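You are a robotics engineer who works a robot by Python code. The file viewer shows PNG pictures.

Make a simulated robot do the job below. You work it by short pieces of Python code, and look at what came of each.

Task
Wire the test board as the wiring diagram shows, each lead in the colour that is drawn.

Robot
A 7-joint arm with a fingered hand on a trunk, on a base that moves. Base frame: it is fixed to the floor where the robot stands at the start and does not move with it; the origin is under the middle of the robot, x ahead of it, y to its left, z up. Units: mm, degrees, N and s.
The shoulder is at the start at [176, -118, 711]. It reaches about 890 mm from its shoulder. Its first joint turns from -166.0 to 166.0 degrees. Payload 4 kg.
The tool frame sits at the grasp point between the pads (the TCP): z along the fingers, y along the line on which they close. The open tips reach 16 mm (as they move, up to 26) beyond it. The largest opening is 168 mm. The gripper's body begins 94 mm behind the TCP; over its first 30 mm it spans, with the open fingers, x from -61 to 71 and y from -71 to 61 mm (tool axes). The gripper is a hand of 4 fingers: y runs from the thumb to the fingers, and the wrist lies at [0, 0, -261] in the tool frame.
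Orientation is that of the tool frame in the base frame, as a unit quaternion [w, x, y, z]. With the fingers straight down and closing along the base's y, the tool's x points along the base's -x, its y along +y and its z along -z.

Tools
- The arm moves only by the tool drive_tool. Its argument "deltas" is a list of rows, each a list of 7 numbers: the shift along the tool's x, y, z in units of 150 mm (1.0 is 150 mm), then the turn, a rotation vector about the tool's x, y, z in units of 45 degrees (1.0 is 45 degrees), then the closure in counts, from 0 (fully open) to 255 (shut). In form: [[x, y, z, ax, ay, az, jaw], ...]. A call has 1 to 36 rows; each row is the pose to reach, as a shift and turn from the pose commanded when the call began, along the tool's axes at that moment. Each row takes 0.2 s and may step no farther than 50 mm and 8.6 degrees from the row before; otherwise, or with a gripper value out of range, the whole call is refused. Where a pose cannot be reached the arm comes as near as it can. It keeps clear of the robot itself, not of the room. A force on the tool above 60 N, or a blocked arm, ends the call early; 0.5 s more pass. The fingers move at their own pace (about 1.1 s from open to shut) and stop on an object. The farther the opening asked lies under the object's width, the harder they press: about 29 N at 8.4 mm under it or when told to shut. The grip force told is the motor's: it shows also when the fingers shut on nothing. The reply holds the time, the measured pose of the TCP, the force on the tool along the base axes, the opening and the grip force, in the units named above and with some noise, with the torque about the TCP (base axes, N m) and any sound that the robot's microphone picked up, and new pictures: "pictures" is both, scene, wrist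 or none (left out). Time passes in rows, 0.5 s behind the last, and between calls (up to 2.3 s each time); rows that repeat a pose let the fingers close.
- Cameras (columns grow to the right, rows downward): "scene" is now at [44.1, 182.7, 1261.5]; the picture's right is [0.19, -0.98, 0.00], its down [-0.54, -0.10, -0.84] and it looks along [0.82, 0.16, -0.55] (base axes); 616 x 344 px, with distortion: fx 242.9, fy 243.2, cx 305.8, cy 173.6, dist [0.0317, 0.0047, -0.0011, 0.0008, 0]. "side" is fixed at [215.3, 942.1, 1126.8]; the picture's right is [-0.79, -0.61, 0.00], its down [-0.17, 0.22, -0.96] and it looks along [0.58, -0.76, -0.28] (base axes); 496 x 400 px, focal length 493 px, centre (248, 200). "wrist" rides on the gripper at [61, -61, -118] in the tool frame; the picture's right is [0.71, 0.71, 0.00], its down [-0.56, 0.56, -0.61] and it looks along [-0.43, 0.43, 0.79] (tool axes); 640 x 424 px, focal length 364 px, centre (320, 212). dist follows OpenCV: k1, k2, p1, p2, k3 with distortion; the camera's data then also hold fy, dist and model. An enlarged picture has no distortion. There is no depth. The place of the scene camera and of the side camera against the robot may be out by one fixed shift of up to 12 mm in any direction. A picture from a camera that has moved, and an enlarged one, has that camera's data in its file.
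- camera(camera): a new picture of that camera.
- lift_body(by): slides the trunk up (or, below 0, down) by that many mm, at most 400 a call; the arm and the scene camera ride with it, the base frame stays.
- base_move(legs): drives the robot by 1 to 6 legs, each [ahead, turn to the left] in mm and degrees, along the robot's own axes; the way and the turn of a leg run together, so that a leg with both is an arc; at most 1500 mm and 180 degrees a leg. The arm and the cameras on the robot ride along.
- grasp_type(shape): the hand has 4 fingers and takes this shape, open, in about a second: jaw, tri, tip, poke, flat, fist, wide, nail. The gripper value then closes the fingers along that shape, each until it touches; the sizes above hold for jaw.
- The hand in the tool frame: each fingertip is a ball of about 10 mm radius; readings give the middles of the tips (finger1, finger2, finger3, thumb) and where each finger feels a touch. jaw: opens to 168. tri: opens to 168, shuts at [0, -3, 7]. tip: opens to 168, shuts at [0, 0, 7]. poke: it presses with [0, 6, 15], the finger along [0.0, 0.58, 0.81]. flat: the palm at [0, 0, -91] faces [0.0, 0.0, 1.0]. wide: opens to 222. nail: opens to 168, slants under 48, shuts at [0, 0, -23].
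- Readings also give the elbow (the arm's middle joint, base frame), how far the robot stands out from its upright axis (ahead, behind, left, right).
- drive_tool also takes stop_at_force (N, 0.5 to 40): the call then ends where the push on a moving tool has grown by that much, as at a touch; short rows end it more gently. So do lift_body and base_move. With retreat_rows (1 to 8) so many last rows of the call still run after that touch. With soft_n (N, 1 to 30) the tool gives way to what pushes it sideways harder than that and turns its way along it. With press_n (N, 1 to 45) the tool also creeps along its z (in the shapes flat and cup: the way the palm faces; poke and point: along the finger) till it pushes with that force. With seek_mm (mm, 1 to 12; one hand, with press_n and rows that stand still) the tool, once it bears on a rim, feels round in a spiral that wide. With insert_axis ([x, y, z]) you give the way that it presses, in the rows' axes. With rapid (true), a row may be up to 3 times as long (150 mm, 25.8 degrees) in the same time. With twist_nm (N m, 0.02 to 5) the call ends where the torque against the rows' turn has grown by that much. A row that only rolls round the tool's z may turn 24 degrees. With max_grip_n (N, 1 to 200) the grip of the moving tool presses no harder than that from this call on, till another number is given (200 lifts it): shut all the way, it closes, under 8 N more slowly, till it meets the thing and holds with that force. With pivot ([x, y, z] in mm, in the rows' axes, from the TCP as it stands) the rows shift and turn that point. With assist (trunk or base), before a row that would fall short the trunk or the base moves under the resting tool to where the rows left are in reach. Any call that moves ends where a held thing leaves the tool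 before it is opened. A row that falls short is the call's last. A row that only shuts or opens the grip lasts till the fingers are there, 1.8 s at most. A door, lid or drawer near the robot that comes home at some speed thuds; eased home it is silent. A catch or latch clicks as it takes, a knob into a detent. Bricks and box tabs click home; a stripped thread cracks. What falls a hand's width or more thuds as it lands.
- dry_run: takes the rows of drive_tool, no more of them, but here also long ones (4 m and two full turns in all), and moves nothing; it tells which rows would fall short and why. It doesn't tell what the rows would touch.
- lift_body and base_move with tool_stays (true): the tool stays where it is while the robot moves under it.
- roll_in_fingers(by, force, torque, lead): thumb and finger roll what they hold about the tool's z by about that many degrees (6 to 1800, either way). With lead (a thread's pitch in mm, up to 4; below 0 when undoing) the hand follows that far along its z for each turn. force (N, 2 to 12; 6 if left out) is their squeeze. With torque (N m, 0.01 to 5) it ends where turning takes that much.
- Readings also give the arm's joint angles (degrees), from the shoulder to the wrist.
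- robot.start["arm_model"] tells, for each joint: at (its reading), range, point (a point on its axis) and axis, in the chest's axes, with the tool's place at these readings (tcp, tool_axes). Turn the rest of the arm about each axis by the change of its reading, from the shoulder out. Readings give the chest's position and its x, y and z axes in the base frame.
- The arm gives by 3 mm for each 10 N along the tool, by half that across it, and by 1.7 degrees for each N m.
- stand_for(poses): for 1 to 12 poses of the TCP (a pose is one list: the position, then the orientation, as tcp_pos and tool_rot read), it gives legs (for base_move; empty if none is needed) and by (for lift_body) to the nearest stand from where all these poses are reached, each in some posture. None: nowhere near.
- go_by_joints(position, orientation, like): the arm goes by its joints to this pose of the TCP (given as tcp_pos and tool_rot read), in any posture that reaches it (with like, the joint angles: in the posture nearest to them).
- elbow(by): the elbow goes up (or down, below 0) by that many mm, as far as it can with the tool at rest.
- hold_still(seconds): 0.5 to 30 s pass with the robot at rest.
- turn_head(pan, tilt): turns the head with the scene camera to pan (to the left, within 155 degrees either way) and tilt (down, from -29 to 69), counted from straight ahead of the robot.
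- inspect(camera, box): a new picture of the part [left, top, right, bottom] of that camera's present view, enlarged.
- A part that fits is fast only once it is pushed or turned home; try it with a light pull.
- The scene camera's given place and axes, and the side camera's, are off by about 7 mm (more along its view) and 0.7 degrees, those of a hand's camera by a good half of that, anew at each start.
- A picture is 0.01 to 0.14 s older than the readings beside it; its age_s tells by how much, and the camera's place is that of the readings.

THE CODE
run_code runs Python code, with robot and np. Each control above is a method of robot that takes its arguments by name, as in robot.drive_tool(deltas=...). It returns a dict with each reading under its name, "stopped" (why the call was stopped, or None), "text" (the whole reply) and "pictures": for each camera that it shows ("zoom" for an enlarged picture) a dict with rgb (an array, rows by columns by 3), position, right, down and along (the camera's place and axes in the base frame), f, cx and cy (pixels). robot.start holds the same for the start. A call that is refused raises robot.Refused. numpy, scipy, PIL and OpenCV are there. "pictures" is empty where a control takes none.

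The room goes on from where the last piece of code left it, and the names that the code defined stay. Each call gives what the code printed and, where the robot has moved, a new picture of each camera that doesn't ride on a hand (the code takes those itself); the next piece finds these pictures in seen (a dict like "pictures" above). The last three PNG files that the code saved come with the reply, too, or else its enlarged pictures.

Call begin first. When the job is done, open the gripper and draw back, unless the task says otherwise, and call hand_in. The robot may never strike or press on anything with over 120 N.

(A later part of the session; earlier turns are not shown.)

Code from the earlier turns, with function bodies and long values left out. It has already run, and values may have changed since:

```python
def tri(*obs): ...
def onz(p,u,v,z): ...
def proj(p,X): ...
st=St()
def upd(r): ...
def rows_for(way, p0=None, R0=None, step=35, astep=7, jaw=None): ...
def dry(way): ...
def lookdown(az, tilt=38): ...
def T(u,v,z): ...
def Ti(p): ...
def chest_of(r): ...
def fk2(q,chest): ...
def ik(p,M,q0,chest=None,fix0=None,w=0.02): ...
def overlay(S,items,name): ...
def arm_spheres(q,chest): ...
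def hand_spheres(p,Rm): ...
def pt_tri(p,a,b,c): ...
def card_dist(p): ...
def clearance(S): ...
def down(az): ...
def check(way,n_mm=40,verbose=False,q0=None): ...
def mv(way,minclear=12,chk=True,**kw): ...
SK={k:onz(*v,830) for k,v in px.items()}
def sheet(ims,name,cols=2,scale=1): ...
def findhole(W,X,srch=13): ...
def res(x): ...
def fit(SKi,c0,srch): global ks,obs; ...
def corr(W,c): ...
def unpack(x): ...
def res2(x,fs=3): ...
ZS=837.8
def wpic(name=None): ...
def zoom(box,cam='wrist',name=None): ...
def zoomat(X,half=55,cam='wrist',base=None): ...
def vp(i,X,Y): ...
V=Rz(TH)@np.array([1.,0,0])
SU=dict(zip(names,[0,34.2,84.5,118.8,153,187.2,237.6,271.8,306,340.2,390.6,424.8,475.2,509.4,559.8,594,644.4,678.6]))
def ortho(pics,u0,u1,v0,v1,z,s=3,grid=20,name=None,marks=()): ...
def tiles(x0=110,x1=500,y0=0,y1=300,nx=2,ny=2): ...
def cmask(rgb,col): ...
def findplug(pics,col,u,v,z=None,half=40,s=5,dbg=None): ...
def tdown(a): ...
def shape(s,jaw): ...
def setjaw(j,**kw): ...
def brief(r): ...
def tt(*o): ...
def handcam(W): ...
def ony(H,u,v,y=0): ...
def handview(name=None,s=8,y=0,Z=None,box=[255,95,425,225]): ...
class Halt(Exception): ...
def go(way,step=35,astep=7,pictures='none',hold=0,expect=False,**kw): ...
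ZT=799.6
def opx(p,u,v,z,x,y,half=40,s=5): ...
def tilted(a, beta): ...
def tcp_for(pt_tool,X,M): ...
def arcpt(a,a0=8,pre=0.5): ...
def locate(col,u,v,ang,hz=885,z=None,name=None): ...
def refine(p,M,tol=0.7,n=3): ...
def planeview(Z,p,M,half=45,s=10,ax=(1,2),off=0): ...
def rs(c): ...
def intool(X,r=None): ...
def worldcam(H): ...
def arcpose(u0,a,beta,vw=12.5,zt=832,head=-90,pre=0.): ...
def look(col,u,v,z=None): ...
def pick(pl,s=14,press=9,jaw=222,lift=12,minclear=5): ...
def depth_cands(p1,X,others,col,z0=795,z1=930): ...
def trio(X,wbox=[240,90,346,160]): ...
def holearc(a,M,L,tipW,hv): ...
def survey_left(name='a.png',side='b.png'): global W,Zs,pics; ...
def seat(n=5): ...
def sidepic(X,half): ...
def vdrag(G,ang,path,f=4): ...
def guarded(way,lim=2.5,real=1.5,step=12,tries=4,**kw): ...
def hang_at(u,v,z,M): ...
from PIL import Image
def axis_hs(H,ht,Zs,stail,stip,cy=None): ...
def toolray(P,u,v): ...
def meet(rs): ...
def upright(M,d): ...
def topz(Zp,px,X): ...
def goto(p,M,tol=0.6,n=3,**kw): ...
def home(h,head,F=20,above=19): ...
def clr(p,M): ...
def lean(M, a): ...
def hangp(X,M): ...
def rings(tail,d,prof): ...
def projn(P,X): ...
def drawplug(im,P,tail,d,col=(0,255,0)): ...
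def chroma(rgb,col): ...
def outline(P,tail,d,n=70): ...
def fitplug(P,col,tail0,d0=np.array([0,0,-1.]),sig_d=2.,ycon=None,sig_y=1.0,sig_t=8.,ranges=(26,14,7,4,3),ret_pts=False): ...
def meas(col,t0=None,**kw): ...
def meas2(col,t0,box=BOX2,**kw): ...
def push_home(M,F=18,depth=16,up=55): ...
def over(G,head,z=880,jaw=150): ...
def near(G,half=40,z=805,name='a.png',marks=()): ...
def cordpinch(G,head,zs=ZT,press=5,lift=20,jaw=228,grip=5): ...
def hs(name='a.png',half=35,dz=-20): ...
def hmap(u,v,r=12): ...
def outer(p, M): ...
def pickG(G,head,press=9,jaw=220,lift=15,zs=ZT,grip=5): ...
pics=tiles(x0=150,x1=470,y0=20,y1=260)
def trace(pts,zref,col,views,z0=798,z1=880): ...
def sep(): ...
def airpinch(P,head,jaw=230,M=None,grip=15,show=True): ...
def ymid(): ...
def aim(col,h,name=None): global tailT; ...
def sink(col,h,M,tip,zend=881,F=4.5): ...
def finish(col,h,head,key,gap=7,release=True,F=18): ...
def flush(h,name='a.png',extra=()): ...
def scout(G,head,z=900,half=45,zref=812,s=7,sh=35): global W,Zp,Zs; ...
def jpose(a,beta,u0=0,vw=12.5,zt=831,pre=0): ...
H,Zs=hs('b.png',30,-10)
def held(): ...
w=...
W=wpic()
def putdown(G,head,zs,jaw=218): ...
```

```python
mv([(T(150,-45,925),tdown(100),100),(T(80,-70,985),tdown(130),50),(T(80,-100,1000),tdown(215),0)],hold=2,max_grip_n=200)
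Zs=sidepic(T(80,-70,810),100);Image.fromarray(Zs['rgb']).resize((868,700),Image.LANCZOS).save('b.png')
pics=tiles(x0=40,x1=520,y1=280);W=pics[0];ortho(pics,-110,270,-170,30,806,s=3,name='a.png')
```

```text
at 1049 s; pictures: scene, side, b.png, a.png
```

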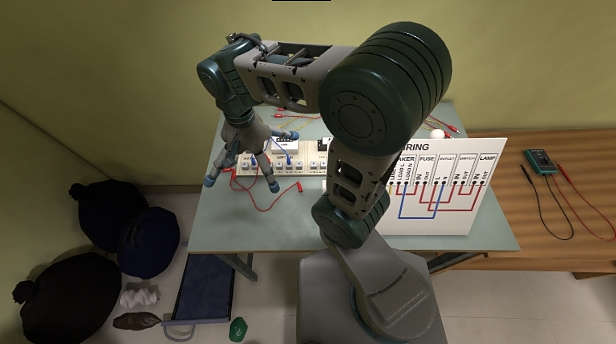

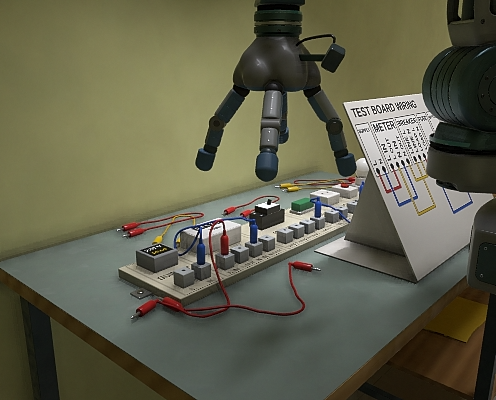

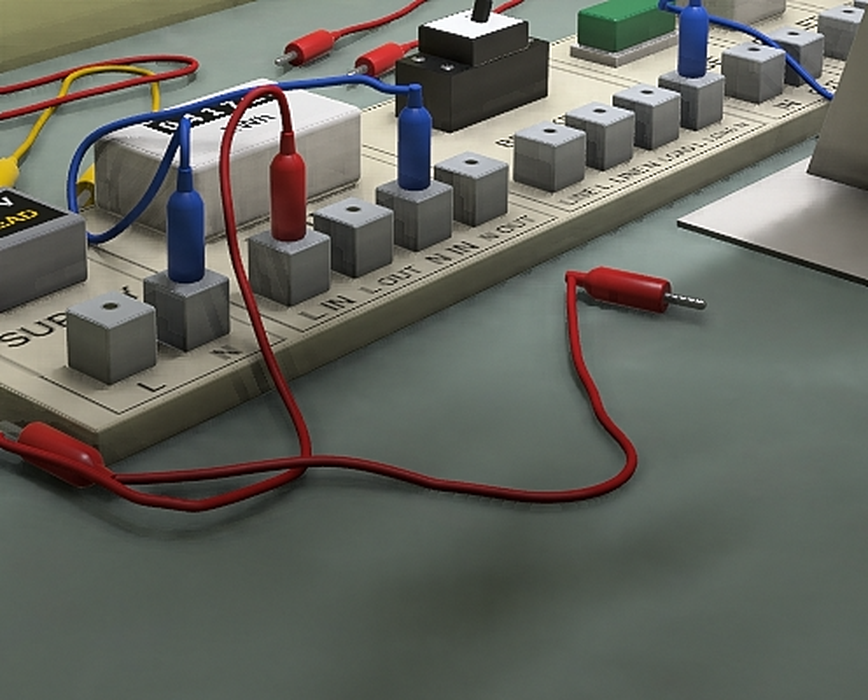

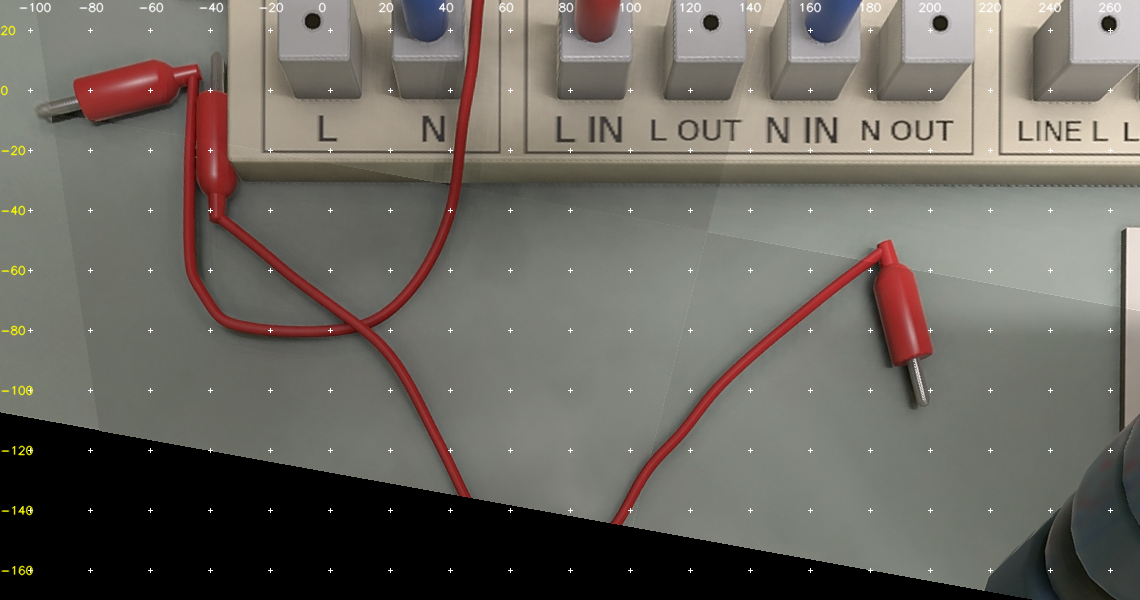

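```python
mv([(T(-50,-20,965),tdown(200),150)])
pl=locate('r',-68,0,200,hz=925,name='a.png');G=pl['F']-pl['d']*14;print(G,outer(T(*G,818),tdown(200)))
```

```text
F [-84.7  -6.2] ang -165.9 w 13.0
[-71.1  -2.8] [[820, 811, 802], [8, -1, -10]]
at 1052 s; pictures: scene, side, a.png
```

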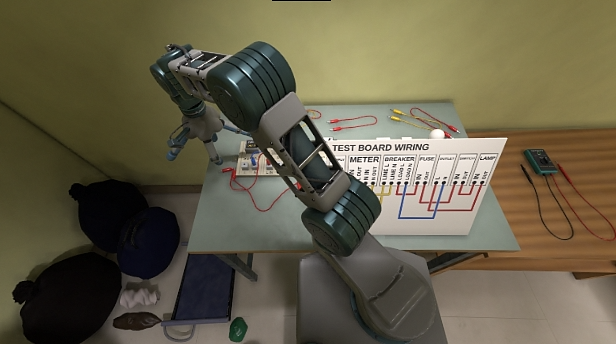

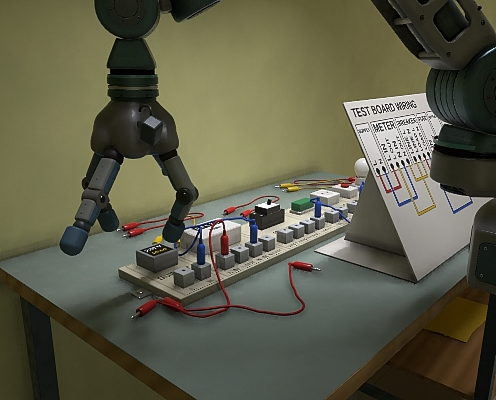

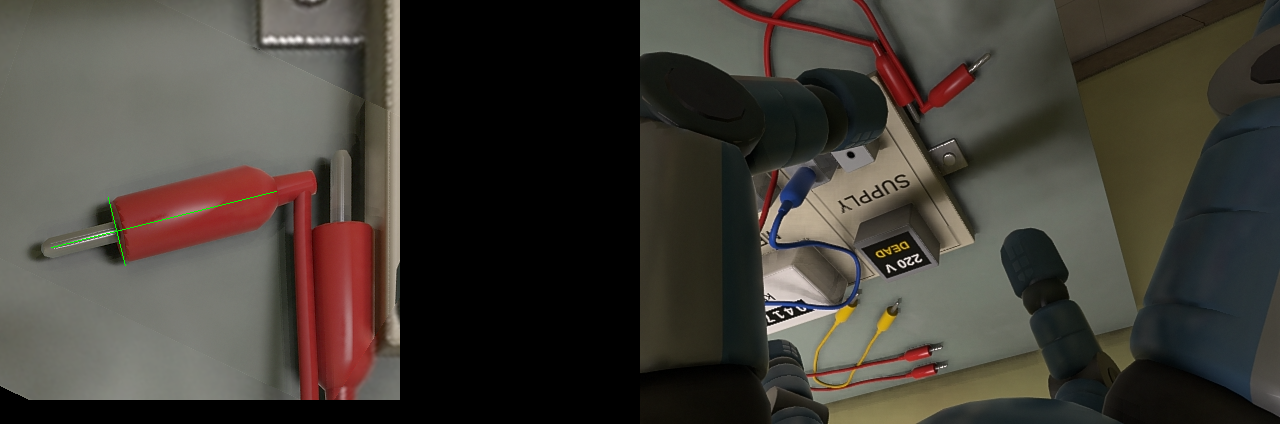

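```python
pickG(G,199,lift=12)
def track(col,box=[290,135,370,205]):
    Z=zoom(box);m=cmask(Z['rgb'],col);yy,xx=np.nonzero(m);k=Z['f']/170
    top=np.percentile(xx-yy,99)/1.414/k
    return round(xx.mean()/k,2),round(yy.mean()/k,2),round(top,2),int(m.sum()),st.r['finger_gap'],st.r['grip_force']
for i in range(5):
    upd(robot.hold_still(seconds=2));print(st.r['time_s'],track('r'))
setjaw(255,max_grip_n=2.5,n=3)
for i in range(4):
    upd(robot.hold_still(seconds=2));print(st.r['time_s'],track('r'))
H,Zs=hs('a.png',30,-10)
```

```text
t 1059.6 tcp [-71.5  -2.  817.6] F [-0.14, -0.8, 8.38] gap 22.0 grip 0.1 tips [0.2, 20.0, 7.4] [-0.2, -20.8, 7.3] touch [None, [1.1, 21.3, 17.7], None, [0.7, -21.9, 17.7]] 
t 1061.5 tcp [-71.   -1.2 816.5] F [0.92, 0.19, 8.57] gap 9.2 grip 5.4 tips [0.3, 14.4, 5.5] [-1.0, -12.3, 6.2] touch [None, [1.8, 9.4, 11.9], [-115.7, -0.1, 2.1], [1.1, -6.4, 10.7]] 
t 1062.8 tcp [-70.2  -3.3 826.8] F [-0.1, 0.5, -0.6] gap 8.4 grip 5.3 tips [0.3, 14.4, 5.5] [-1.0, -12.3, 6.2] touch [None, [-0.2, 7.4, 9.4], None, [0.5, -5.5, 8.7]] 
[[102.0, -0.1, 2.0], [0.3, 14.4, 5.5], [-105.1, -0.3, -0.2], [-1.0, -12.3, 6.2]]
1064.8 (np.float64(20.1), np.float64(22.49), np.float64(10.08), 45279, 8.4, 5.1)
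1066.8 (np.float64(20.09), np.float64(22.49), np.float64(10.08), 45247, 8.4, 5.3)
1068.8 (np.float64(20.09), np.float64(22.49), np.float64(10.08), 45259, 8.4, 4.9)
1070.8 (np.float64(20.1), np.float64(22.49), np.float64(10.08), 45270, 8.4, 5.0)
1072.8 (np.float64(19.36), np.float64(22.42), np.float64(10.14), 47550, 7.2, 5.1)
1076.4 (np.float64(23.3), np.float64(11.12), np.float64(13.08), 17002, 0.3, 2.2)
1078.4 (np.float64(23.3), np.float64(11.12), np.float64(13.08), 17026, 0.3, 2.9)
1080.4 (np.float64(23.3), np.float64(11.13), np.float64(13.03), 16989, 0.3, 2.0)
1082.4 (np.float64(23.3), np.float64(11.12), np.float64(13.08), 17017, 0.3, 2.9)
at 1082 s; pictures: scene, side, a.png
```

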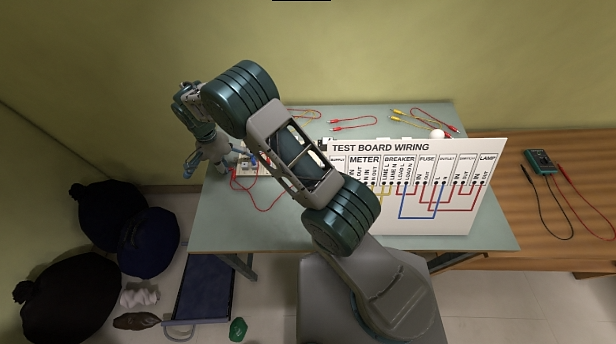

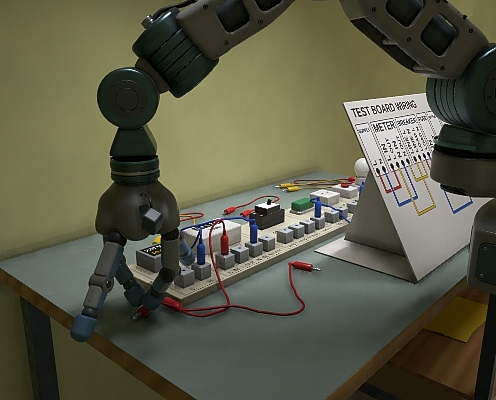

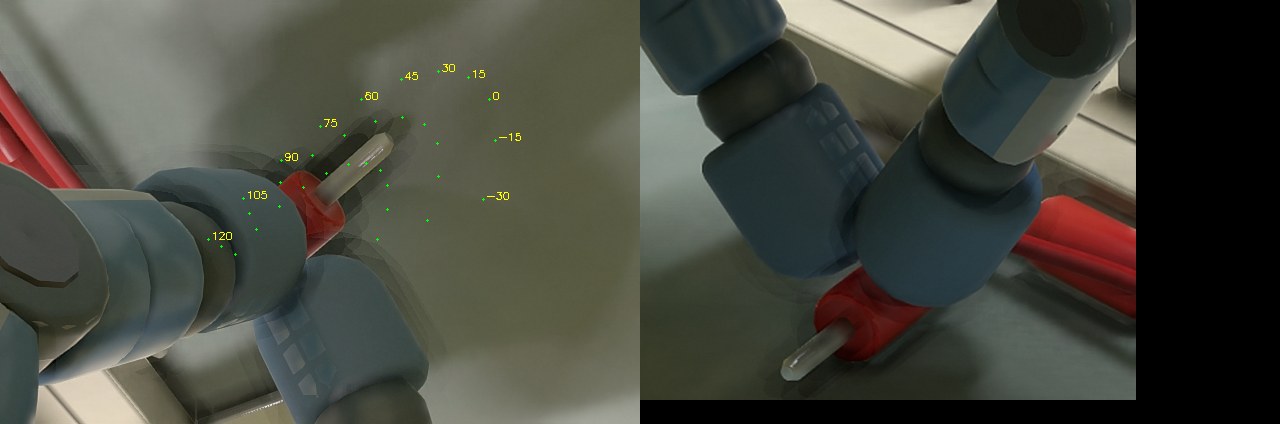

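```python
setjaw(216,max_grip_n=200,n=2);go([(st.p+[0,0,110],None)],step=15)
mv([(T(20,-80,975),tdown(170),150),(T(130,-90,960),tdown(110),150),(T(165,-70,930),tdown(92),150)],hold=2)
pl=look('r',190,-74)
G=pl['F']-pl['d']*14
w=[(T(*G,880),tdown(90)),(T(*G,818),tdown(90)),(T(*G,872),tdown(90)),(T(160,-140,872),tdown(100)),(T(100,-160,860),tdown(150)),(T(95,-165,850),tdown(270)),(T(95,-165,820),tdown(270))]
print(G,[check(w[:k])['clear'] for k in range(1,8)],check(w),outer(T(*G,818),tdown(90)))
```

```text
F [192.2 -92. ] ang -75.2 w 13.2
[188.6 -78.5] [(23, 'pinch-card'), (11, 'pitch-card'), (11, 'pitch-card'), (11, 'pitch-card'), (11, 'pitch-card'), (11, 'pitch-card'), (11, 'pitch-card')] {'clear': (11, 'pitch-card'), 'err': np.float64(0.0), 'lim': 1, 'q': [-66.0, 28.0, 15.0, 146.0, -0.0, 19.0, -53.0]} [[-18, -1, -32], [20, 11, 2]]
at 1090 s; pictures: scene, side, 1322_zoom.png
```

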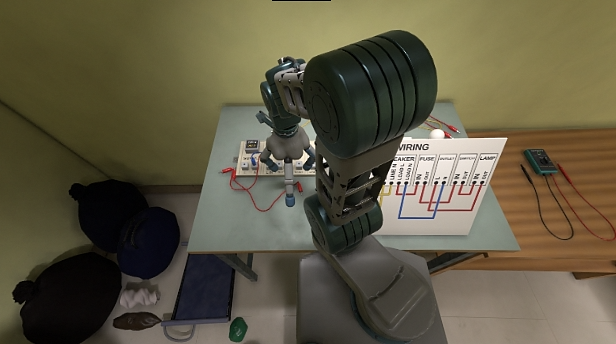

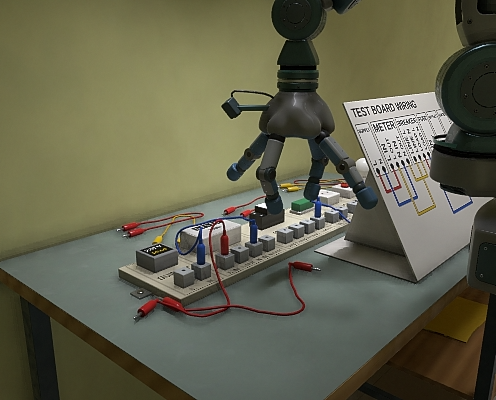

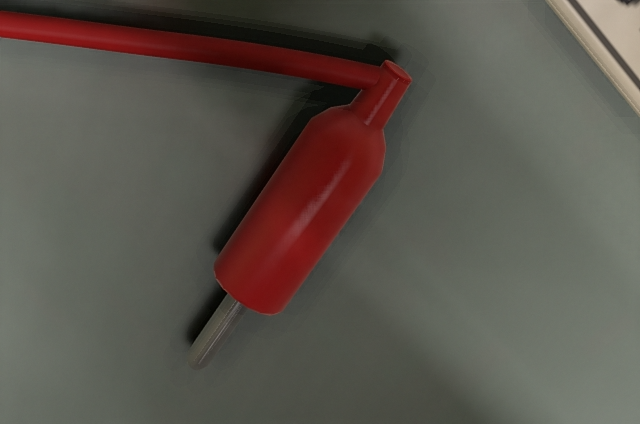

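```python
mv([(T(140,-40,950),tdown(110),150)],hold=1)
def holes(keys,name=None):
    W=wpic();out={}
    for k in keys:
        c=proj(W,SK[k])
        if not(20<c[0]<620 and 20<c[1]<404): continue
        Z=zoomat(SK[k],45,base=W);c=findhole(Z,SK[k],srch=70)
        if c is not None: out[k]=(Ti(onz(Z,*c,ZS))[:2]-[SU[k],0]).round(1).tolist()
    return out
print(holes(['MLO','MNO','BLL']))
r=upd(robot.base_move(legs=[[-70,0]]));print(r['robot x, y, heading'],r['stopped'],Ti(st.p))
mv([(T(140,-40,950),tdown(110),150)],hold=2);print(holes(['MLO','MNO','BLL']))
w=[(T(*G,880),tdown(86)),(T(*G,818),tdown(86)),(T(*G,872),tdown(86)),(T(165,-145,872),tdown(100)),(T(120,-165,860),tdown(150)),(T(120,-165,850),tdown(270)),(T(130,-160,820),tdown(270))]
print(G,[check(w[:k])['clear'] for k in range(1,8)],check(w),outer(T(*G,818),tdown(86)))
```

```text
{'MLO': [-0.0, -0.7], 'MNO': [0.2, -0.8], 'BLL': [0.3, -0.9]}
[102.8, 148.0, -5.6] None [ 139.4 -109.3  948.5]
{'MLO': [0.8, 0.8], 'MNO': [1.3, 0.7], 'BLL': [1.5, 0.6]}
[188.6 -78.5] [(22, 'pinch-card'), (11, 'pitch-card'), (11, 'pitch-card'), (11, 'pitch-card'), (11, 'pitch-card'), (9, 'outer-card'), (9, 'outer-card')] {'clear': (9, 'outer-card'), 'err': np.float64(0.0), 'lim': 4, 'q': [-19.0, -32.0, 20.0, 138.0, -0.0, 22.0, -40.0]} [[8, -1, -32], [20, 11, 2]]
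at 1093 s; pictures: scene, side, 1332_zoom.png, 1333_zoom.png, 1334_zoom.png
```

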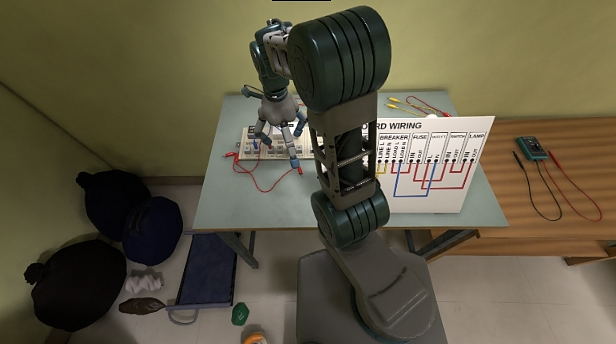

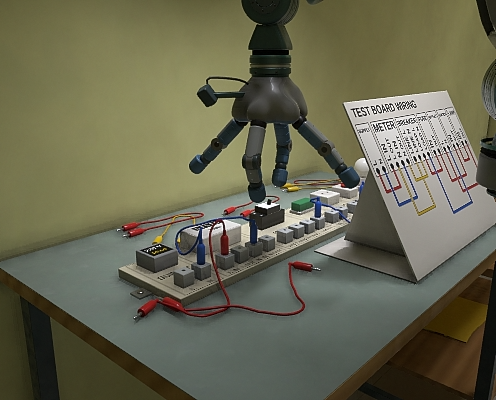

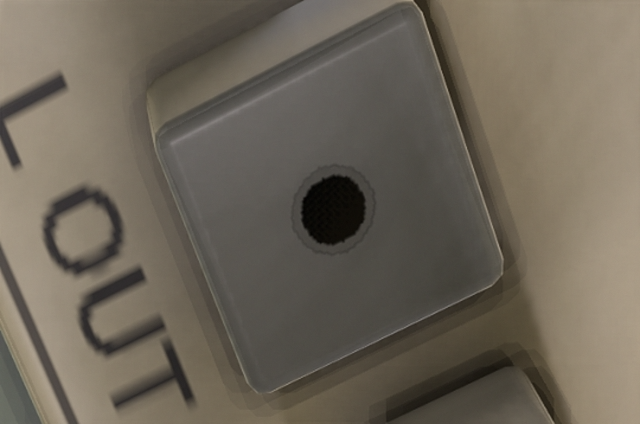

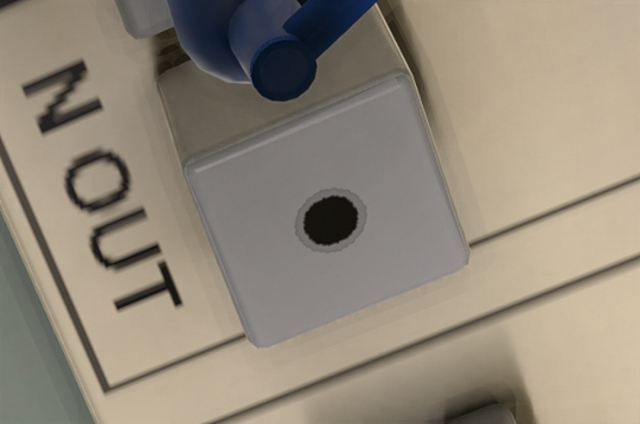

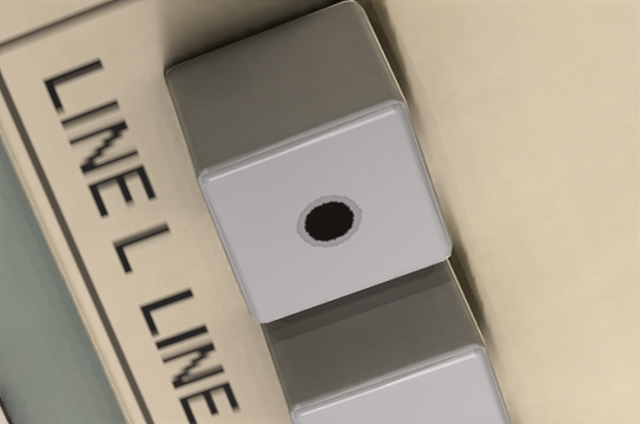

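```python
def hop(G,head,path,zs=ZT,jaw=218,press=9,step=30,astep=8.2,minclear=5,release=True,zjaw=None):
    M=tdown(head);z1=zs+28.5;o=outer(T(*G,zs+18.3),M);assert min(o[0][0],o[1][0])>=3,o
    way=[(T(*q[:3]),q[3] if isinstance(q[3],np.ndarray) else tdown(q[3])) for q in path]
    c=check([(T(*G,max(z1+18,min(st.p[2],z1+60))),M),(T(*G,zs+18),M)]+way);assert c['clear'][0]>=minclear and c['err']<3,c
    n=len(rows_for(way,p0=T(*G,zs+18),R0=M,step=step,astep=astep)[0]);assert n<=34,n
    mv([(T(*G,max(z1+18,min(st.p[2],z1+60))),M,jaw)],hold=1,max_grip_n=200,minclear=5)
    guarded([(T(*G,z1),M,jaw)],step=6,minclear=5);refine(T(*G,z1),M,0.9,2)
    r=go([(T(*G,zs+10),M)],step=4,stop_at_force=2.5,expect=True)
    r=setjaw(jaw,press_n=press,n=5);brief(r)
    r=setjaw(255,press_n=press,max_grip_n=5,n=7);brief(r)
    r=go(way,step=step,astep=astep,hold=1);brief(r)
    if release: setjaw(216,max_grip_n=200,n=2);go([(st.p+[0,0,40],None)],step=12)
pl=look('r',190,-74);G=pl['F']-pl['d']*14
hop(G,86,[(*G,826,86),(*G,870,86),(165,-140,870,100),(112,-165,858,150),(112,-165,845,255),(135,-160,830,270),(135,-160,821,270)])
mv([(T(120,-150,900),tdown(235),150)],hold=2);scout((120,-150),235,half=90,s=4,sh=70,zref=806)
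```

```text
F [194.3 -91.8] ang -75.4 w 13.8
clearance now (19, 'pinch-card')
t 1100.9 tcp [190.4 -78.  816.3] F [1.18, 0.2, 7.17] gap 25.9 grip 0.0 tips [-0.7, 21.1, 5.7] [0.3, -22.3, 6.2] touch [None, [-2.4, 22.5, 16.9], None, [-2.1, -22.2, 17.5]] 
t 1102.8 tcp [191.9 -78.4 818. ] F [-0.25, -0.02, 8.61] gap 10.6 grip 5.4 tips [-0.3, 13.0, 6.3] [0.0, -13.4, 5.4] touch [[117.0, 0.5, 1.8], [-2.3, 9.2, 11.9], None, [-1.1, -9.5, 12.0]] 
t 1109.0 tcp [ 132.8 -162.   816.1] F [0.4, -0.1, 0.4] gap 10.2 grip 4.9 tips [-0.3, 13.0, 6.3] [0.0, -13.4, 5.4] touch [None, [-1.5, 6.2, 8.9], None, [0.8, -6.7, 8.9]]
at 1113 s; pictures: scene, side, a.png
```

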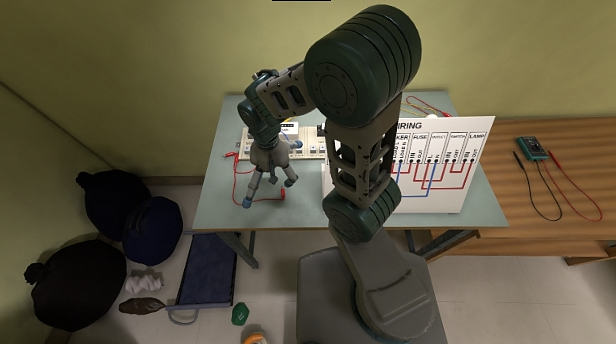

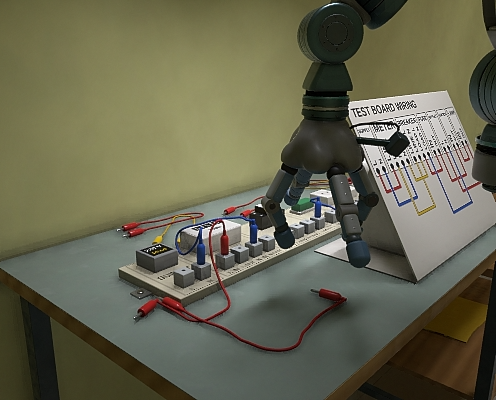

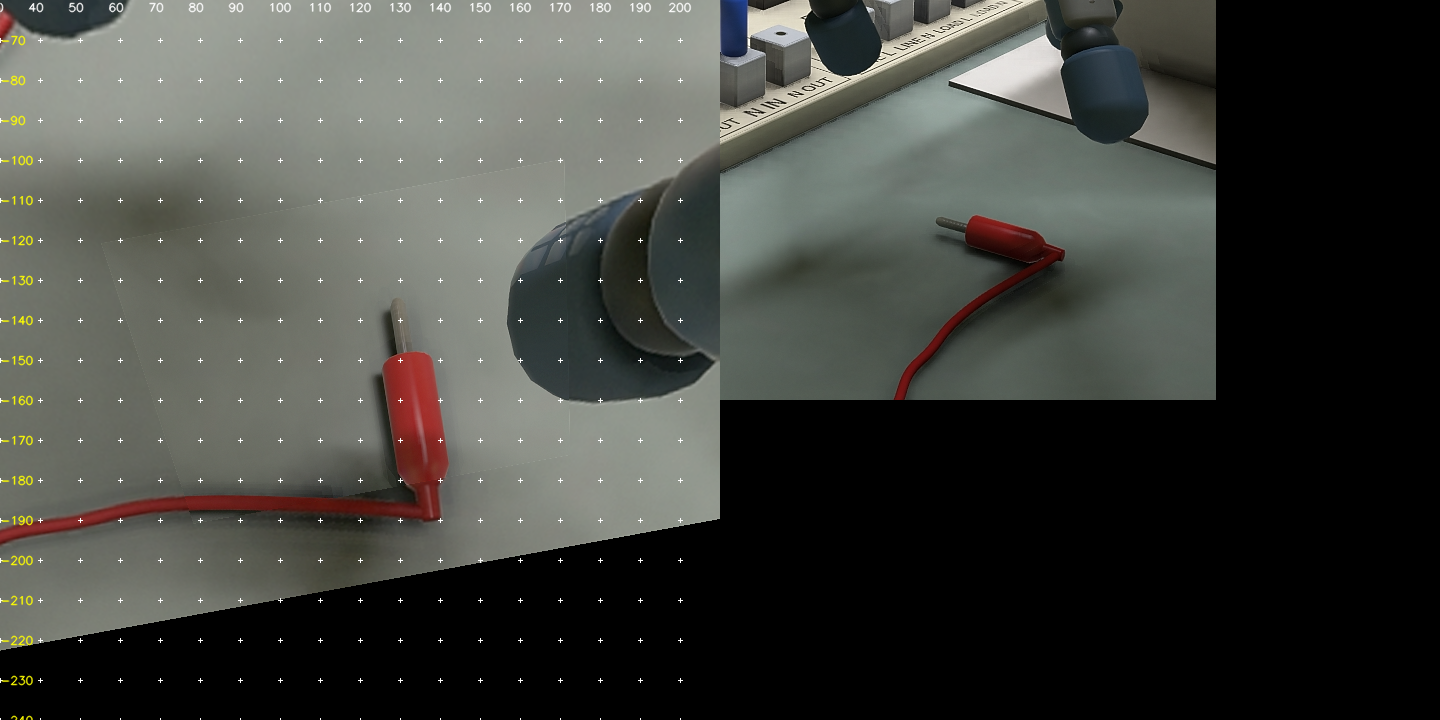

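```python
mv([(T(105,-155,900),tdown(200),150),(T(105,-155,900),tdown(110),150)],step=30,astep=8)
pl=locate('r',133,-165,97);G=pl['F']-pl['d']*19.5
hop(G,pl['ang'],[(*G,828,pl['ang']),(175,-150,868,92),(196,-95,868,90),(212,-24,868,90),(212,-24,846,90),(212,-24,840,90),(212,-24,835,90)],step=20)
mv([(T(195,-40,895),tdown(95),150)],hold=2);scout((205,-50),95,zref=815)
```

```text
F [ 131.  -146.6] ang 98.6 w 13.4
t 1126.0 tcp [ 135.3 -166.7  815.7] F [-0.13, 0.26, 5.73] gap 22.9 grip 0.0 tips [0.8, 18.2, 5.0] [0.4, -18.3, 4.7] touch [None, [0.2, 17.8, 16.3], None, [0.1, -17.9, 15.7]] 
t 1127.9 tcp [ 133.3 -165.4  817.3] F [-0.42, 1.1, 9.17] gap 9.6 grip 5.3 tips [-0.4, 13.6, 5.9] [0.1, -12.1, 6.3] touch [None, [-0.3, 9.8, 11.3], None, [-0.1, -9.0, 13.9]] 
t 1131.2 tcp [213.1 -25.6 833.7] F [1.3, 0.0, 2.0] gap 8.8 grip 4.8 tips [-0.4, 13.6, 5.9] [0.1, -12.1, 6.3] touch [None, [-0.6, 6.8, 8.5], None, [0.3, -6.9, 10.8]] 
t 1133.8 tcp [213.6 -25.7 841.8] F [-0.3, -0.2, 0.4] gap 26.9 grip 0.1 tips [0.6, 24.2, 5.9] [0.4, -21.6, 7.0] touch None 
Traceback (most recent call last):
  File "code200", line 4, in <module>
    hop(G,pl['ang'],[(*G,828,pl['ang']),(175,-150,868,92),(196,-95,868,90),(212,-24,868,90),(212,-24,846,90),(212,-24,840,90),(212,-24,835,90)],step=20)
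    ~~~^^^^^^^^^^^^^^^^^^^^^^^^^^^^^^^^^^^^^^^^^^^^^^^^^^^^^^^^^^^^^^^^^^^^^^^^^^^^^^^^^^^^^^^^^^^^^^^^^^^^^^^^^^^^^^^^^^^^^^^^^^^^^^^^^^^^^^^^^^^^^^^^^
  File "code199", line 13, in hop
    if release: setjaw(216,max_grip_n=200,n=2);go([(st.p+[0,0,40],None)],step=12)
                                               ~~^^^^^^^^^^^^^^^^^^^^^^^^^^^^^^^^
  File "code34", line 9, in go
    if not(expect and 'as much as was asked' in r['stopped']): brief(r);raise Halt(r['stopped'])
                                                                        ^^^^^^^^^^^^^^^^^^^^^^^^
Halt: stopped in row 3: the held thing left the tool; the commanded pose is now the measured one
at 1134 s; pictures: scene, side, 1357_zoom.png
```

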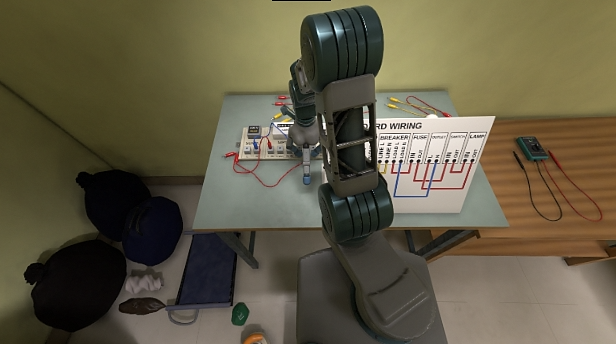

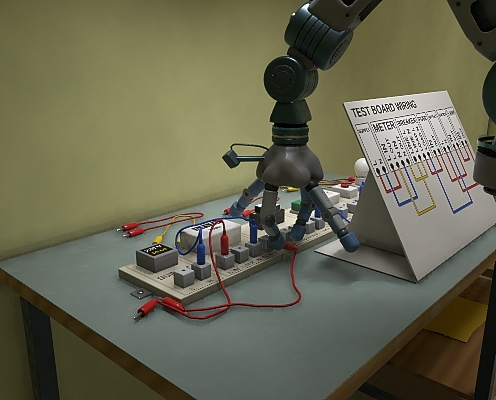

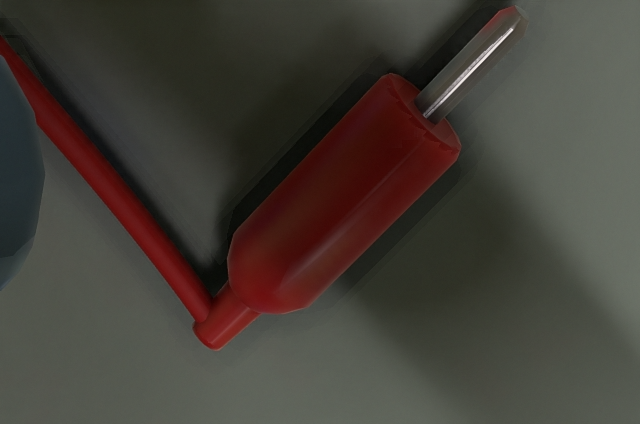

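```python
go([(st.p+[0,0,35],None)],step=12);mv([(T(195,-40,895),tdown(95),150)],hold=2);scout((205,-50),95,zref=815)
```

```text
at 1136 s; pictures: scene, side, a.png
```

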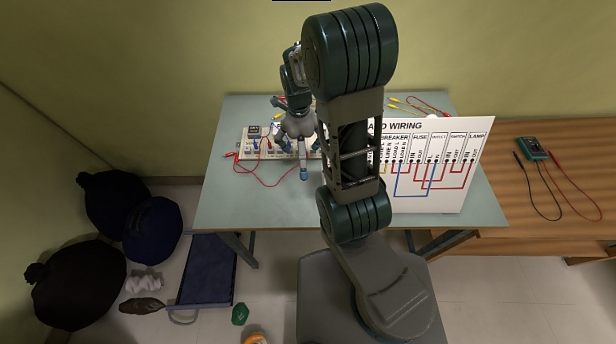

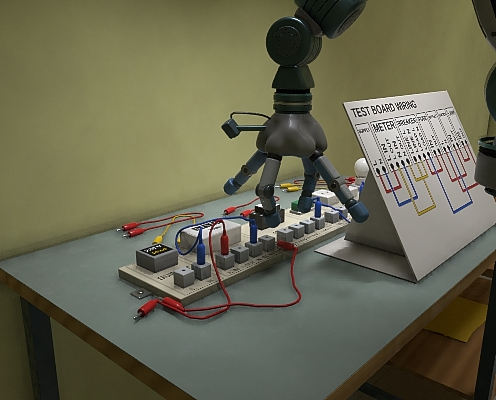

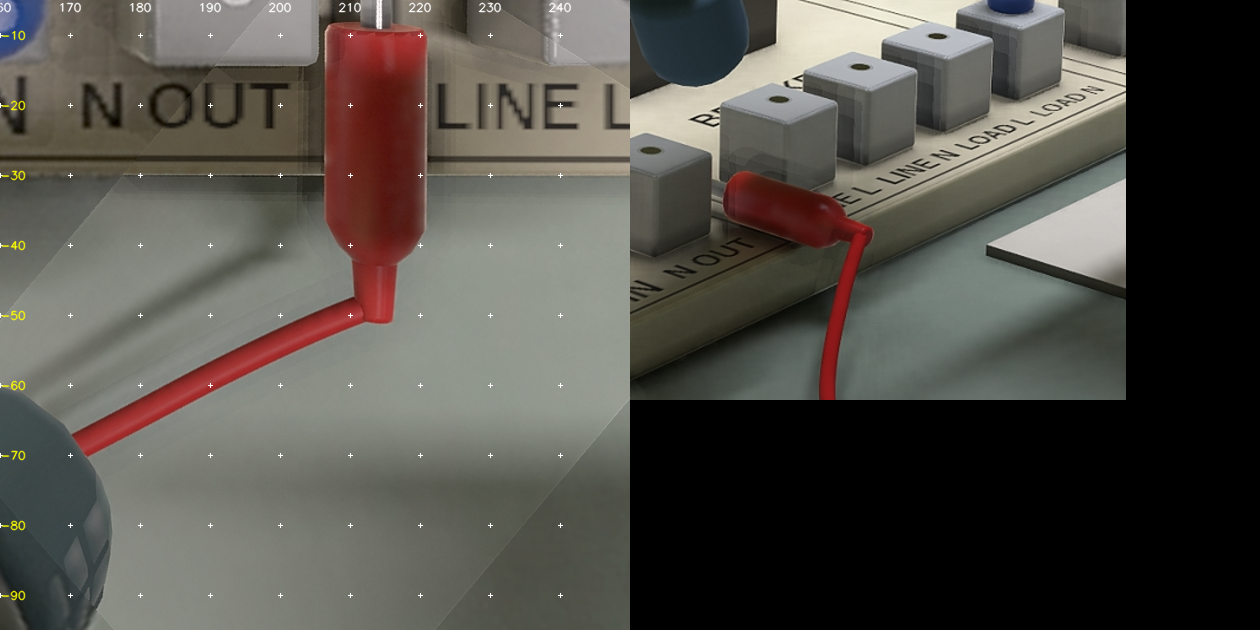

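```python
trace([(206,-51.8),(200,-54.7),(194,-58)],815,'r',[Zs],796,840)
c=depth_cands(W,T(199,-55.3,815),[Zs],'r',800,830);print(c)
P=np.array(c[0])+[0,0,0.5];print(check([(T(*P)+[0,0,50],tdown(55)),(T(*P)+[0,0,7],tdown(55))]))
Z0=airpinch(P,55,jaw=234)
if sep()>16.5:
    go([(st.p+[0,0,14]-3*V,None)],step=5);setjaw(255,max_grip_n=12,n=2);print(sep())
    mv([(T(185,-60,865),tdown(60)),(T(165,-70,900),tdown(75))],step=8,hold=3,minclear=5);brief(st.r)
H,im=handview(box=[230,70,430,250]);sheet([Z0,im,sidepic(st.p-[0,0,35],45)],'a.png')
```

```text
(206, -51.8) [[201.9, -48.0, 826.0]]
(200, -54.7) [[198.4, -53.0, 819.8], [195.1, -49.5, 829.5], [192.9, -47.2, 835.8]]
(194, -58) [[192.5, -56.2, 819.8], [188.3, -51.0, 833.5]]
[[197.3, -53.5, 820.0], [194.6, -50.6, 828.0]]
{'clear': (11, 'pitch-card'), 'err': np.float64(0.0), 'lim': 21, 'q': [-37.0, 21.0, 25.0, 126.0, -0.0, 29.0, 141.0]}
outer [[18, 9, 0], [30, 21, 12]]
clearance now (19, 'palm-card')
t 1141.2 tcp [200.  -53.4 827.6] F [0.1, -0.6, 0.4] gap 13.5 grip 0.0 tips [0.5, 16.1, 7.1] [-0.2, -16.8, 5.6] touch None 
t 1143.3 tcp [199.8 -53.4 827.5] F [-0.13, -0.02, 0.04] gap 0.0 grip 4.6 tips [-0.1, 8.3, 10.1] [-0.4, -9.5, 9.4] touch None 
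sep 17.8
16.8
t 1148.1 tcp [165.3 -72.  899.8] F [0.18, -0.18, 0.11] gap 0.0 grip 12.0 tips [0.4, 7.3, 8.7] [-0.4, -9.5, 9.4] touch None
at 1148 s; pictures: scene, side, a.png
```

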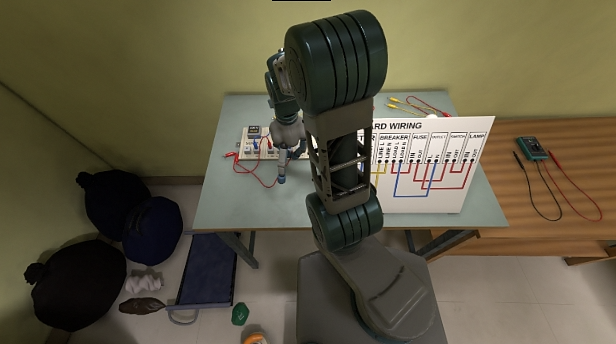

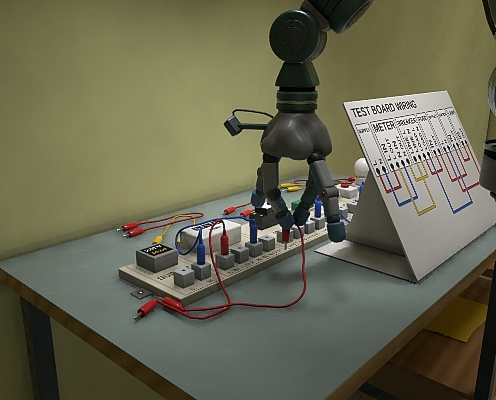

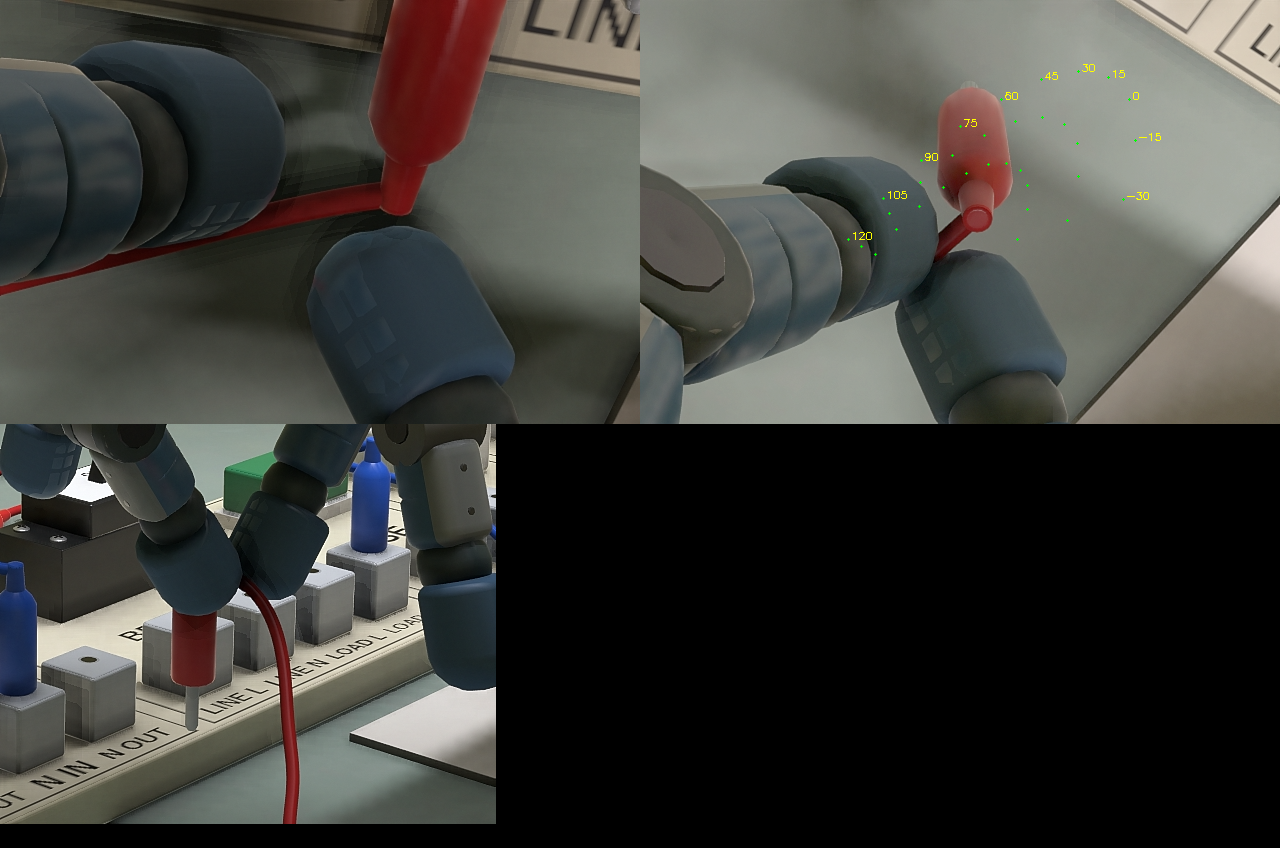

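```python
tailT=ony(H,338,217,ymid()+0.3);print(tailT)
w=[(T(110,-110,980),tdown(80)),(T(80,-130,1090),tdown(85)),(T(130,-130,1140),tdown(80))]
print(check(w));r=mv(w,step=16,hold=1);print(sep())
Image.fromarray(sidepic(T(60,-80,930),150)['rgb']).resize((868,700),Image.LANCZOS).save('a.png')
```

```text
[15.  -0.8 10.5]
{'clear': (48, 'pinch-card'), 'err': np.float64(0.0), 'lim': 22, 'q': [-44.0, 13.0, -10.0, 100.0, 1.0, 91.0, 130.0]}
16.8
at 1153 s; pictures: scene, side, a.png
```

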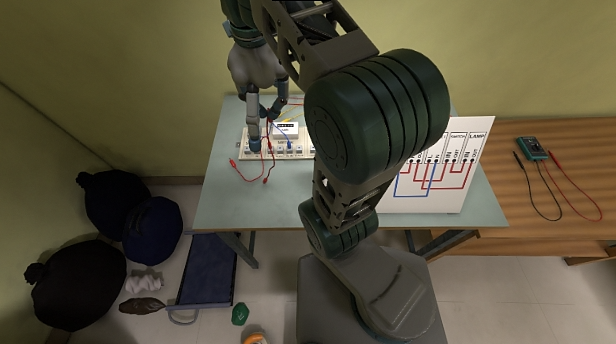

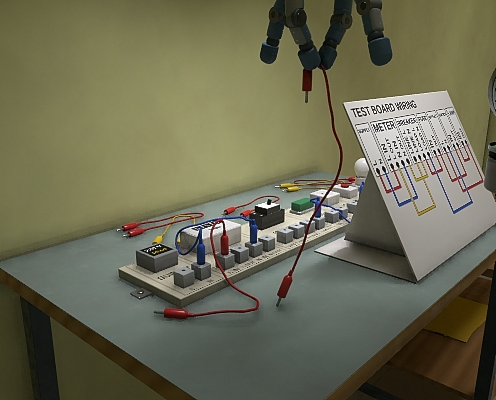

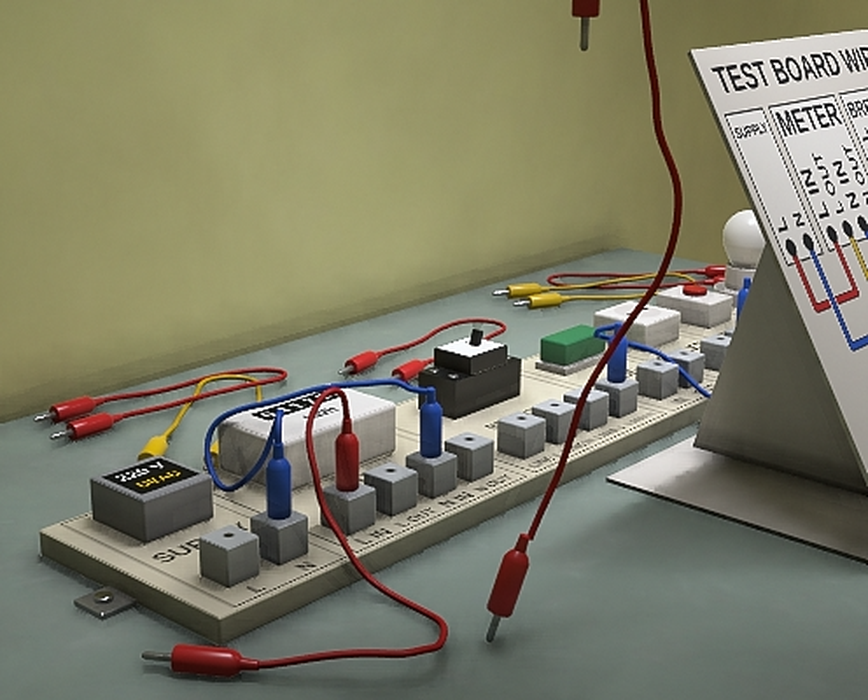

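```python
w=[(T(150,-110,1172),tdown(85))];print(check(w));r=mv(w,step=8,hold=1);upd(robot.hold_still(seconds=2.5))
Zs=sidepic(T(150,-130,850),50);Zc=zoomat(T(150,-130,850),45,'scene');sheet([Zs,Zc],'a.png');print(sep())
```

```text
{'clear': (146, 'pinch-card'), 'err': np.float64(0.0), 'lim': 18, 'q': [-40.0, 12.0, -8.0, 91.0, 0.0, 97.0, 122.0]}
16.8
at 1159 s; pictures: scene, side, a.png
```

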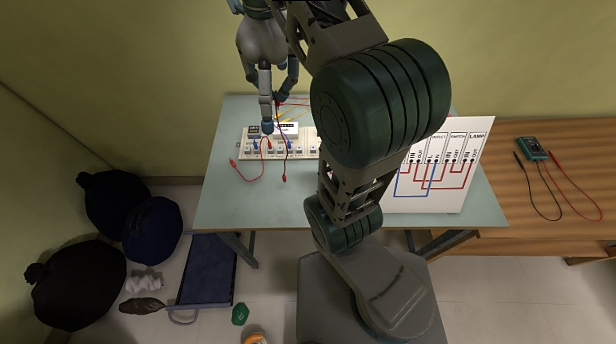

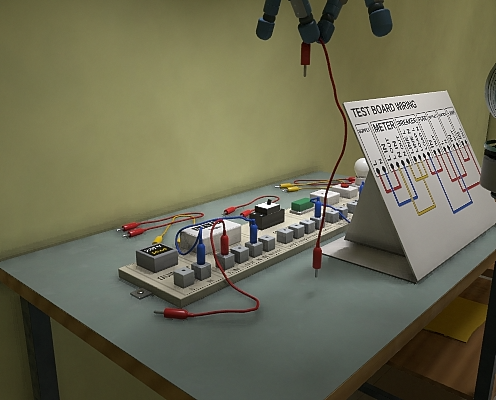

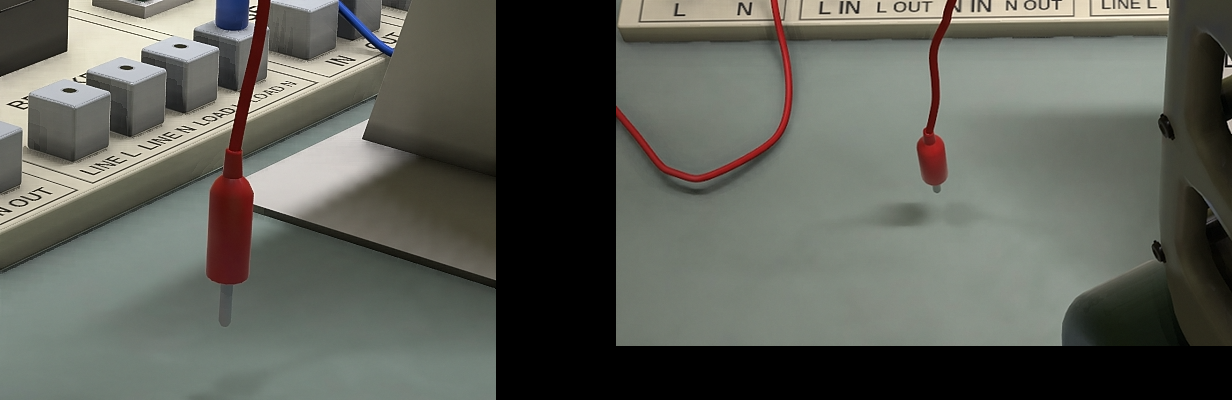

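```python
X,e=tri((Zs,225,326),(Zc,321,192));print(Ti(X),e);off=Ti(X)-Ti(st.p);print(off)
M=tdown(85);q=np.array([169,-119,ZT])-off
w=[(T(q[0],q[1],q[2]+12),M),(T(q[0],q[1],q[2]-3),M),(T(q[0],q[1]+45,q[2]-30),M),(T(q[0],q[1]+110,q[2]-80),M),(T(q[0],q[1]+175,q[2]-170),tdown(80))]
print(q,check(w));mv(w[:1],step=6,hold=4);mv(w[1:],step=12,hold=1)
Image.fromarray(sidepic(T(170,-20,880),100)['rgb']).resize((868,700),Image.LANCZOS).save('a.png');print(Ti(st.p),sep())
```

```text
[ 154.3 -122.8  814.2] [2.7, 2.7]
[   3.   -12.5 -357. ]
[ 166.  -106.5 1156.6] {'clear': (79, 'pinch-card'), 'err': np.float64(0.0), 'lim': 19, 'q': [-31.0, 12.0, 27.0, 83.0, -0.0, 70.0, 118.0]}
[164.5  69.3 985.9] 16.8
at 1166 s; pictures: scene, side, a.png
```

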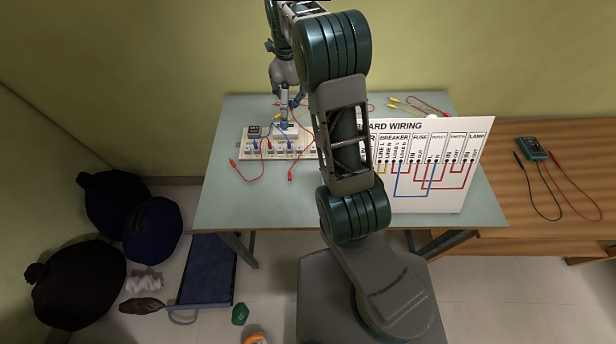

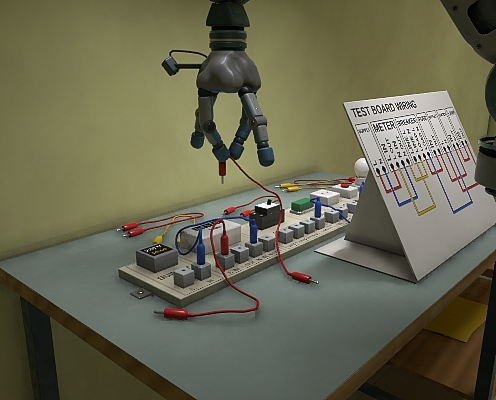

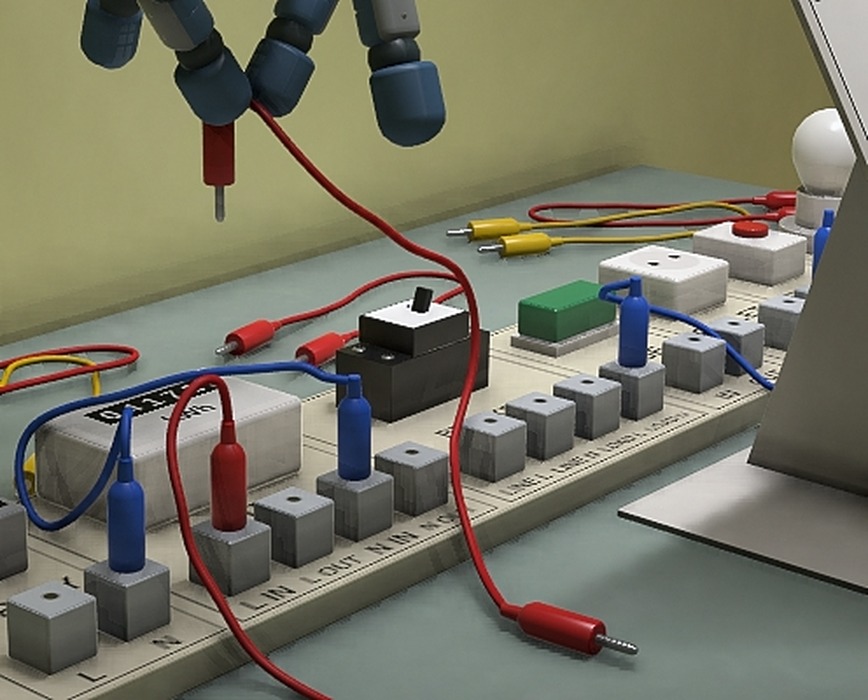

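```python
M=tdown(50);h=SK['FI'];p=hangp(h+[0,0,45],M)
w=[(T(190,75,945),tdown(75)),(T(250,40,945),tdown(60)),(T(330,35,962),M),(T(378,10,962),M),(p,M)]
print([check(w[:k])['clear'] for k in range(1,6)],check(w),[clr(p-[0,0,dz],M) for dz in(25,50,70,90)])
```

```text
[(107, 'outer-card'), (58, 'palm-card'), (33, 'outer-card'), (11, 'outer-card'), (-1, 'outer-card')] {'clear': (-1, 'outer-card'), 'err': np.float64(0.0), 'lim': 29, 'q': [-23.0, 34.0, 9.0, 118.0, -0.0, 54.0, 119.0]} [(6, 'palm-card'), (6, 'palm-card'), (12, 'outer-fin'), (9, 'outer-fin')]
at 1166 s; pictures: none, as the robot has not moved
```

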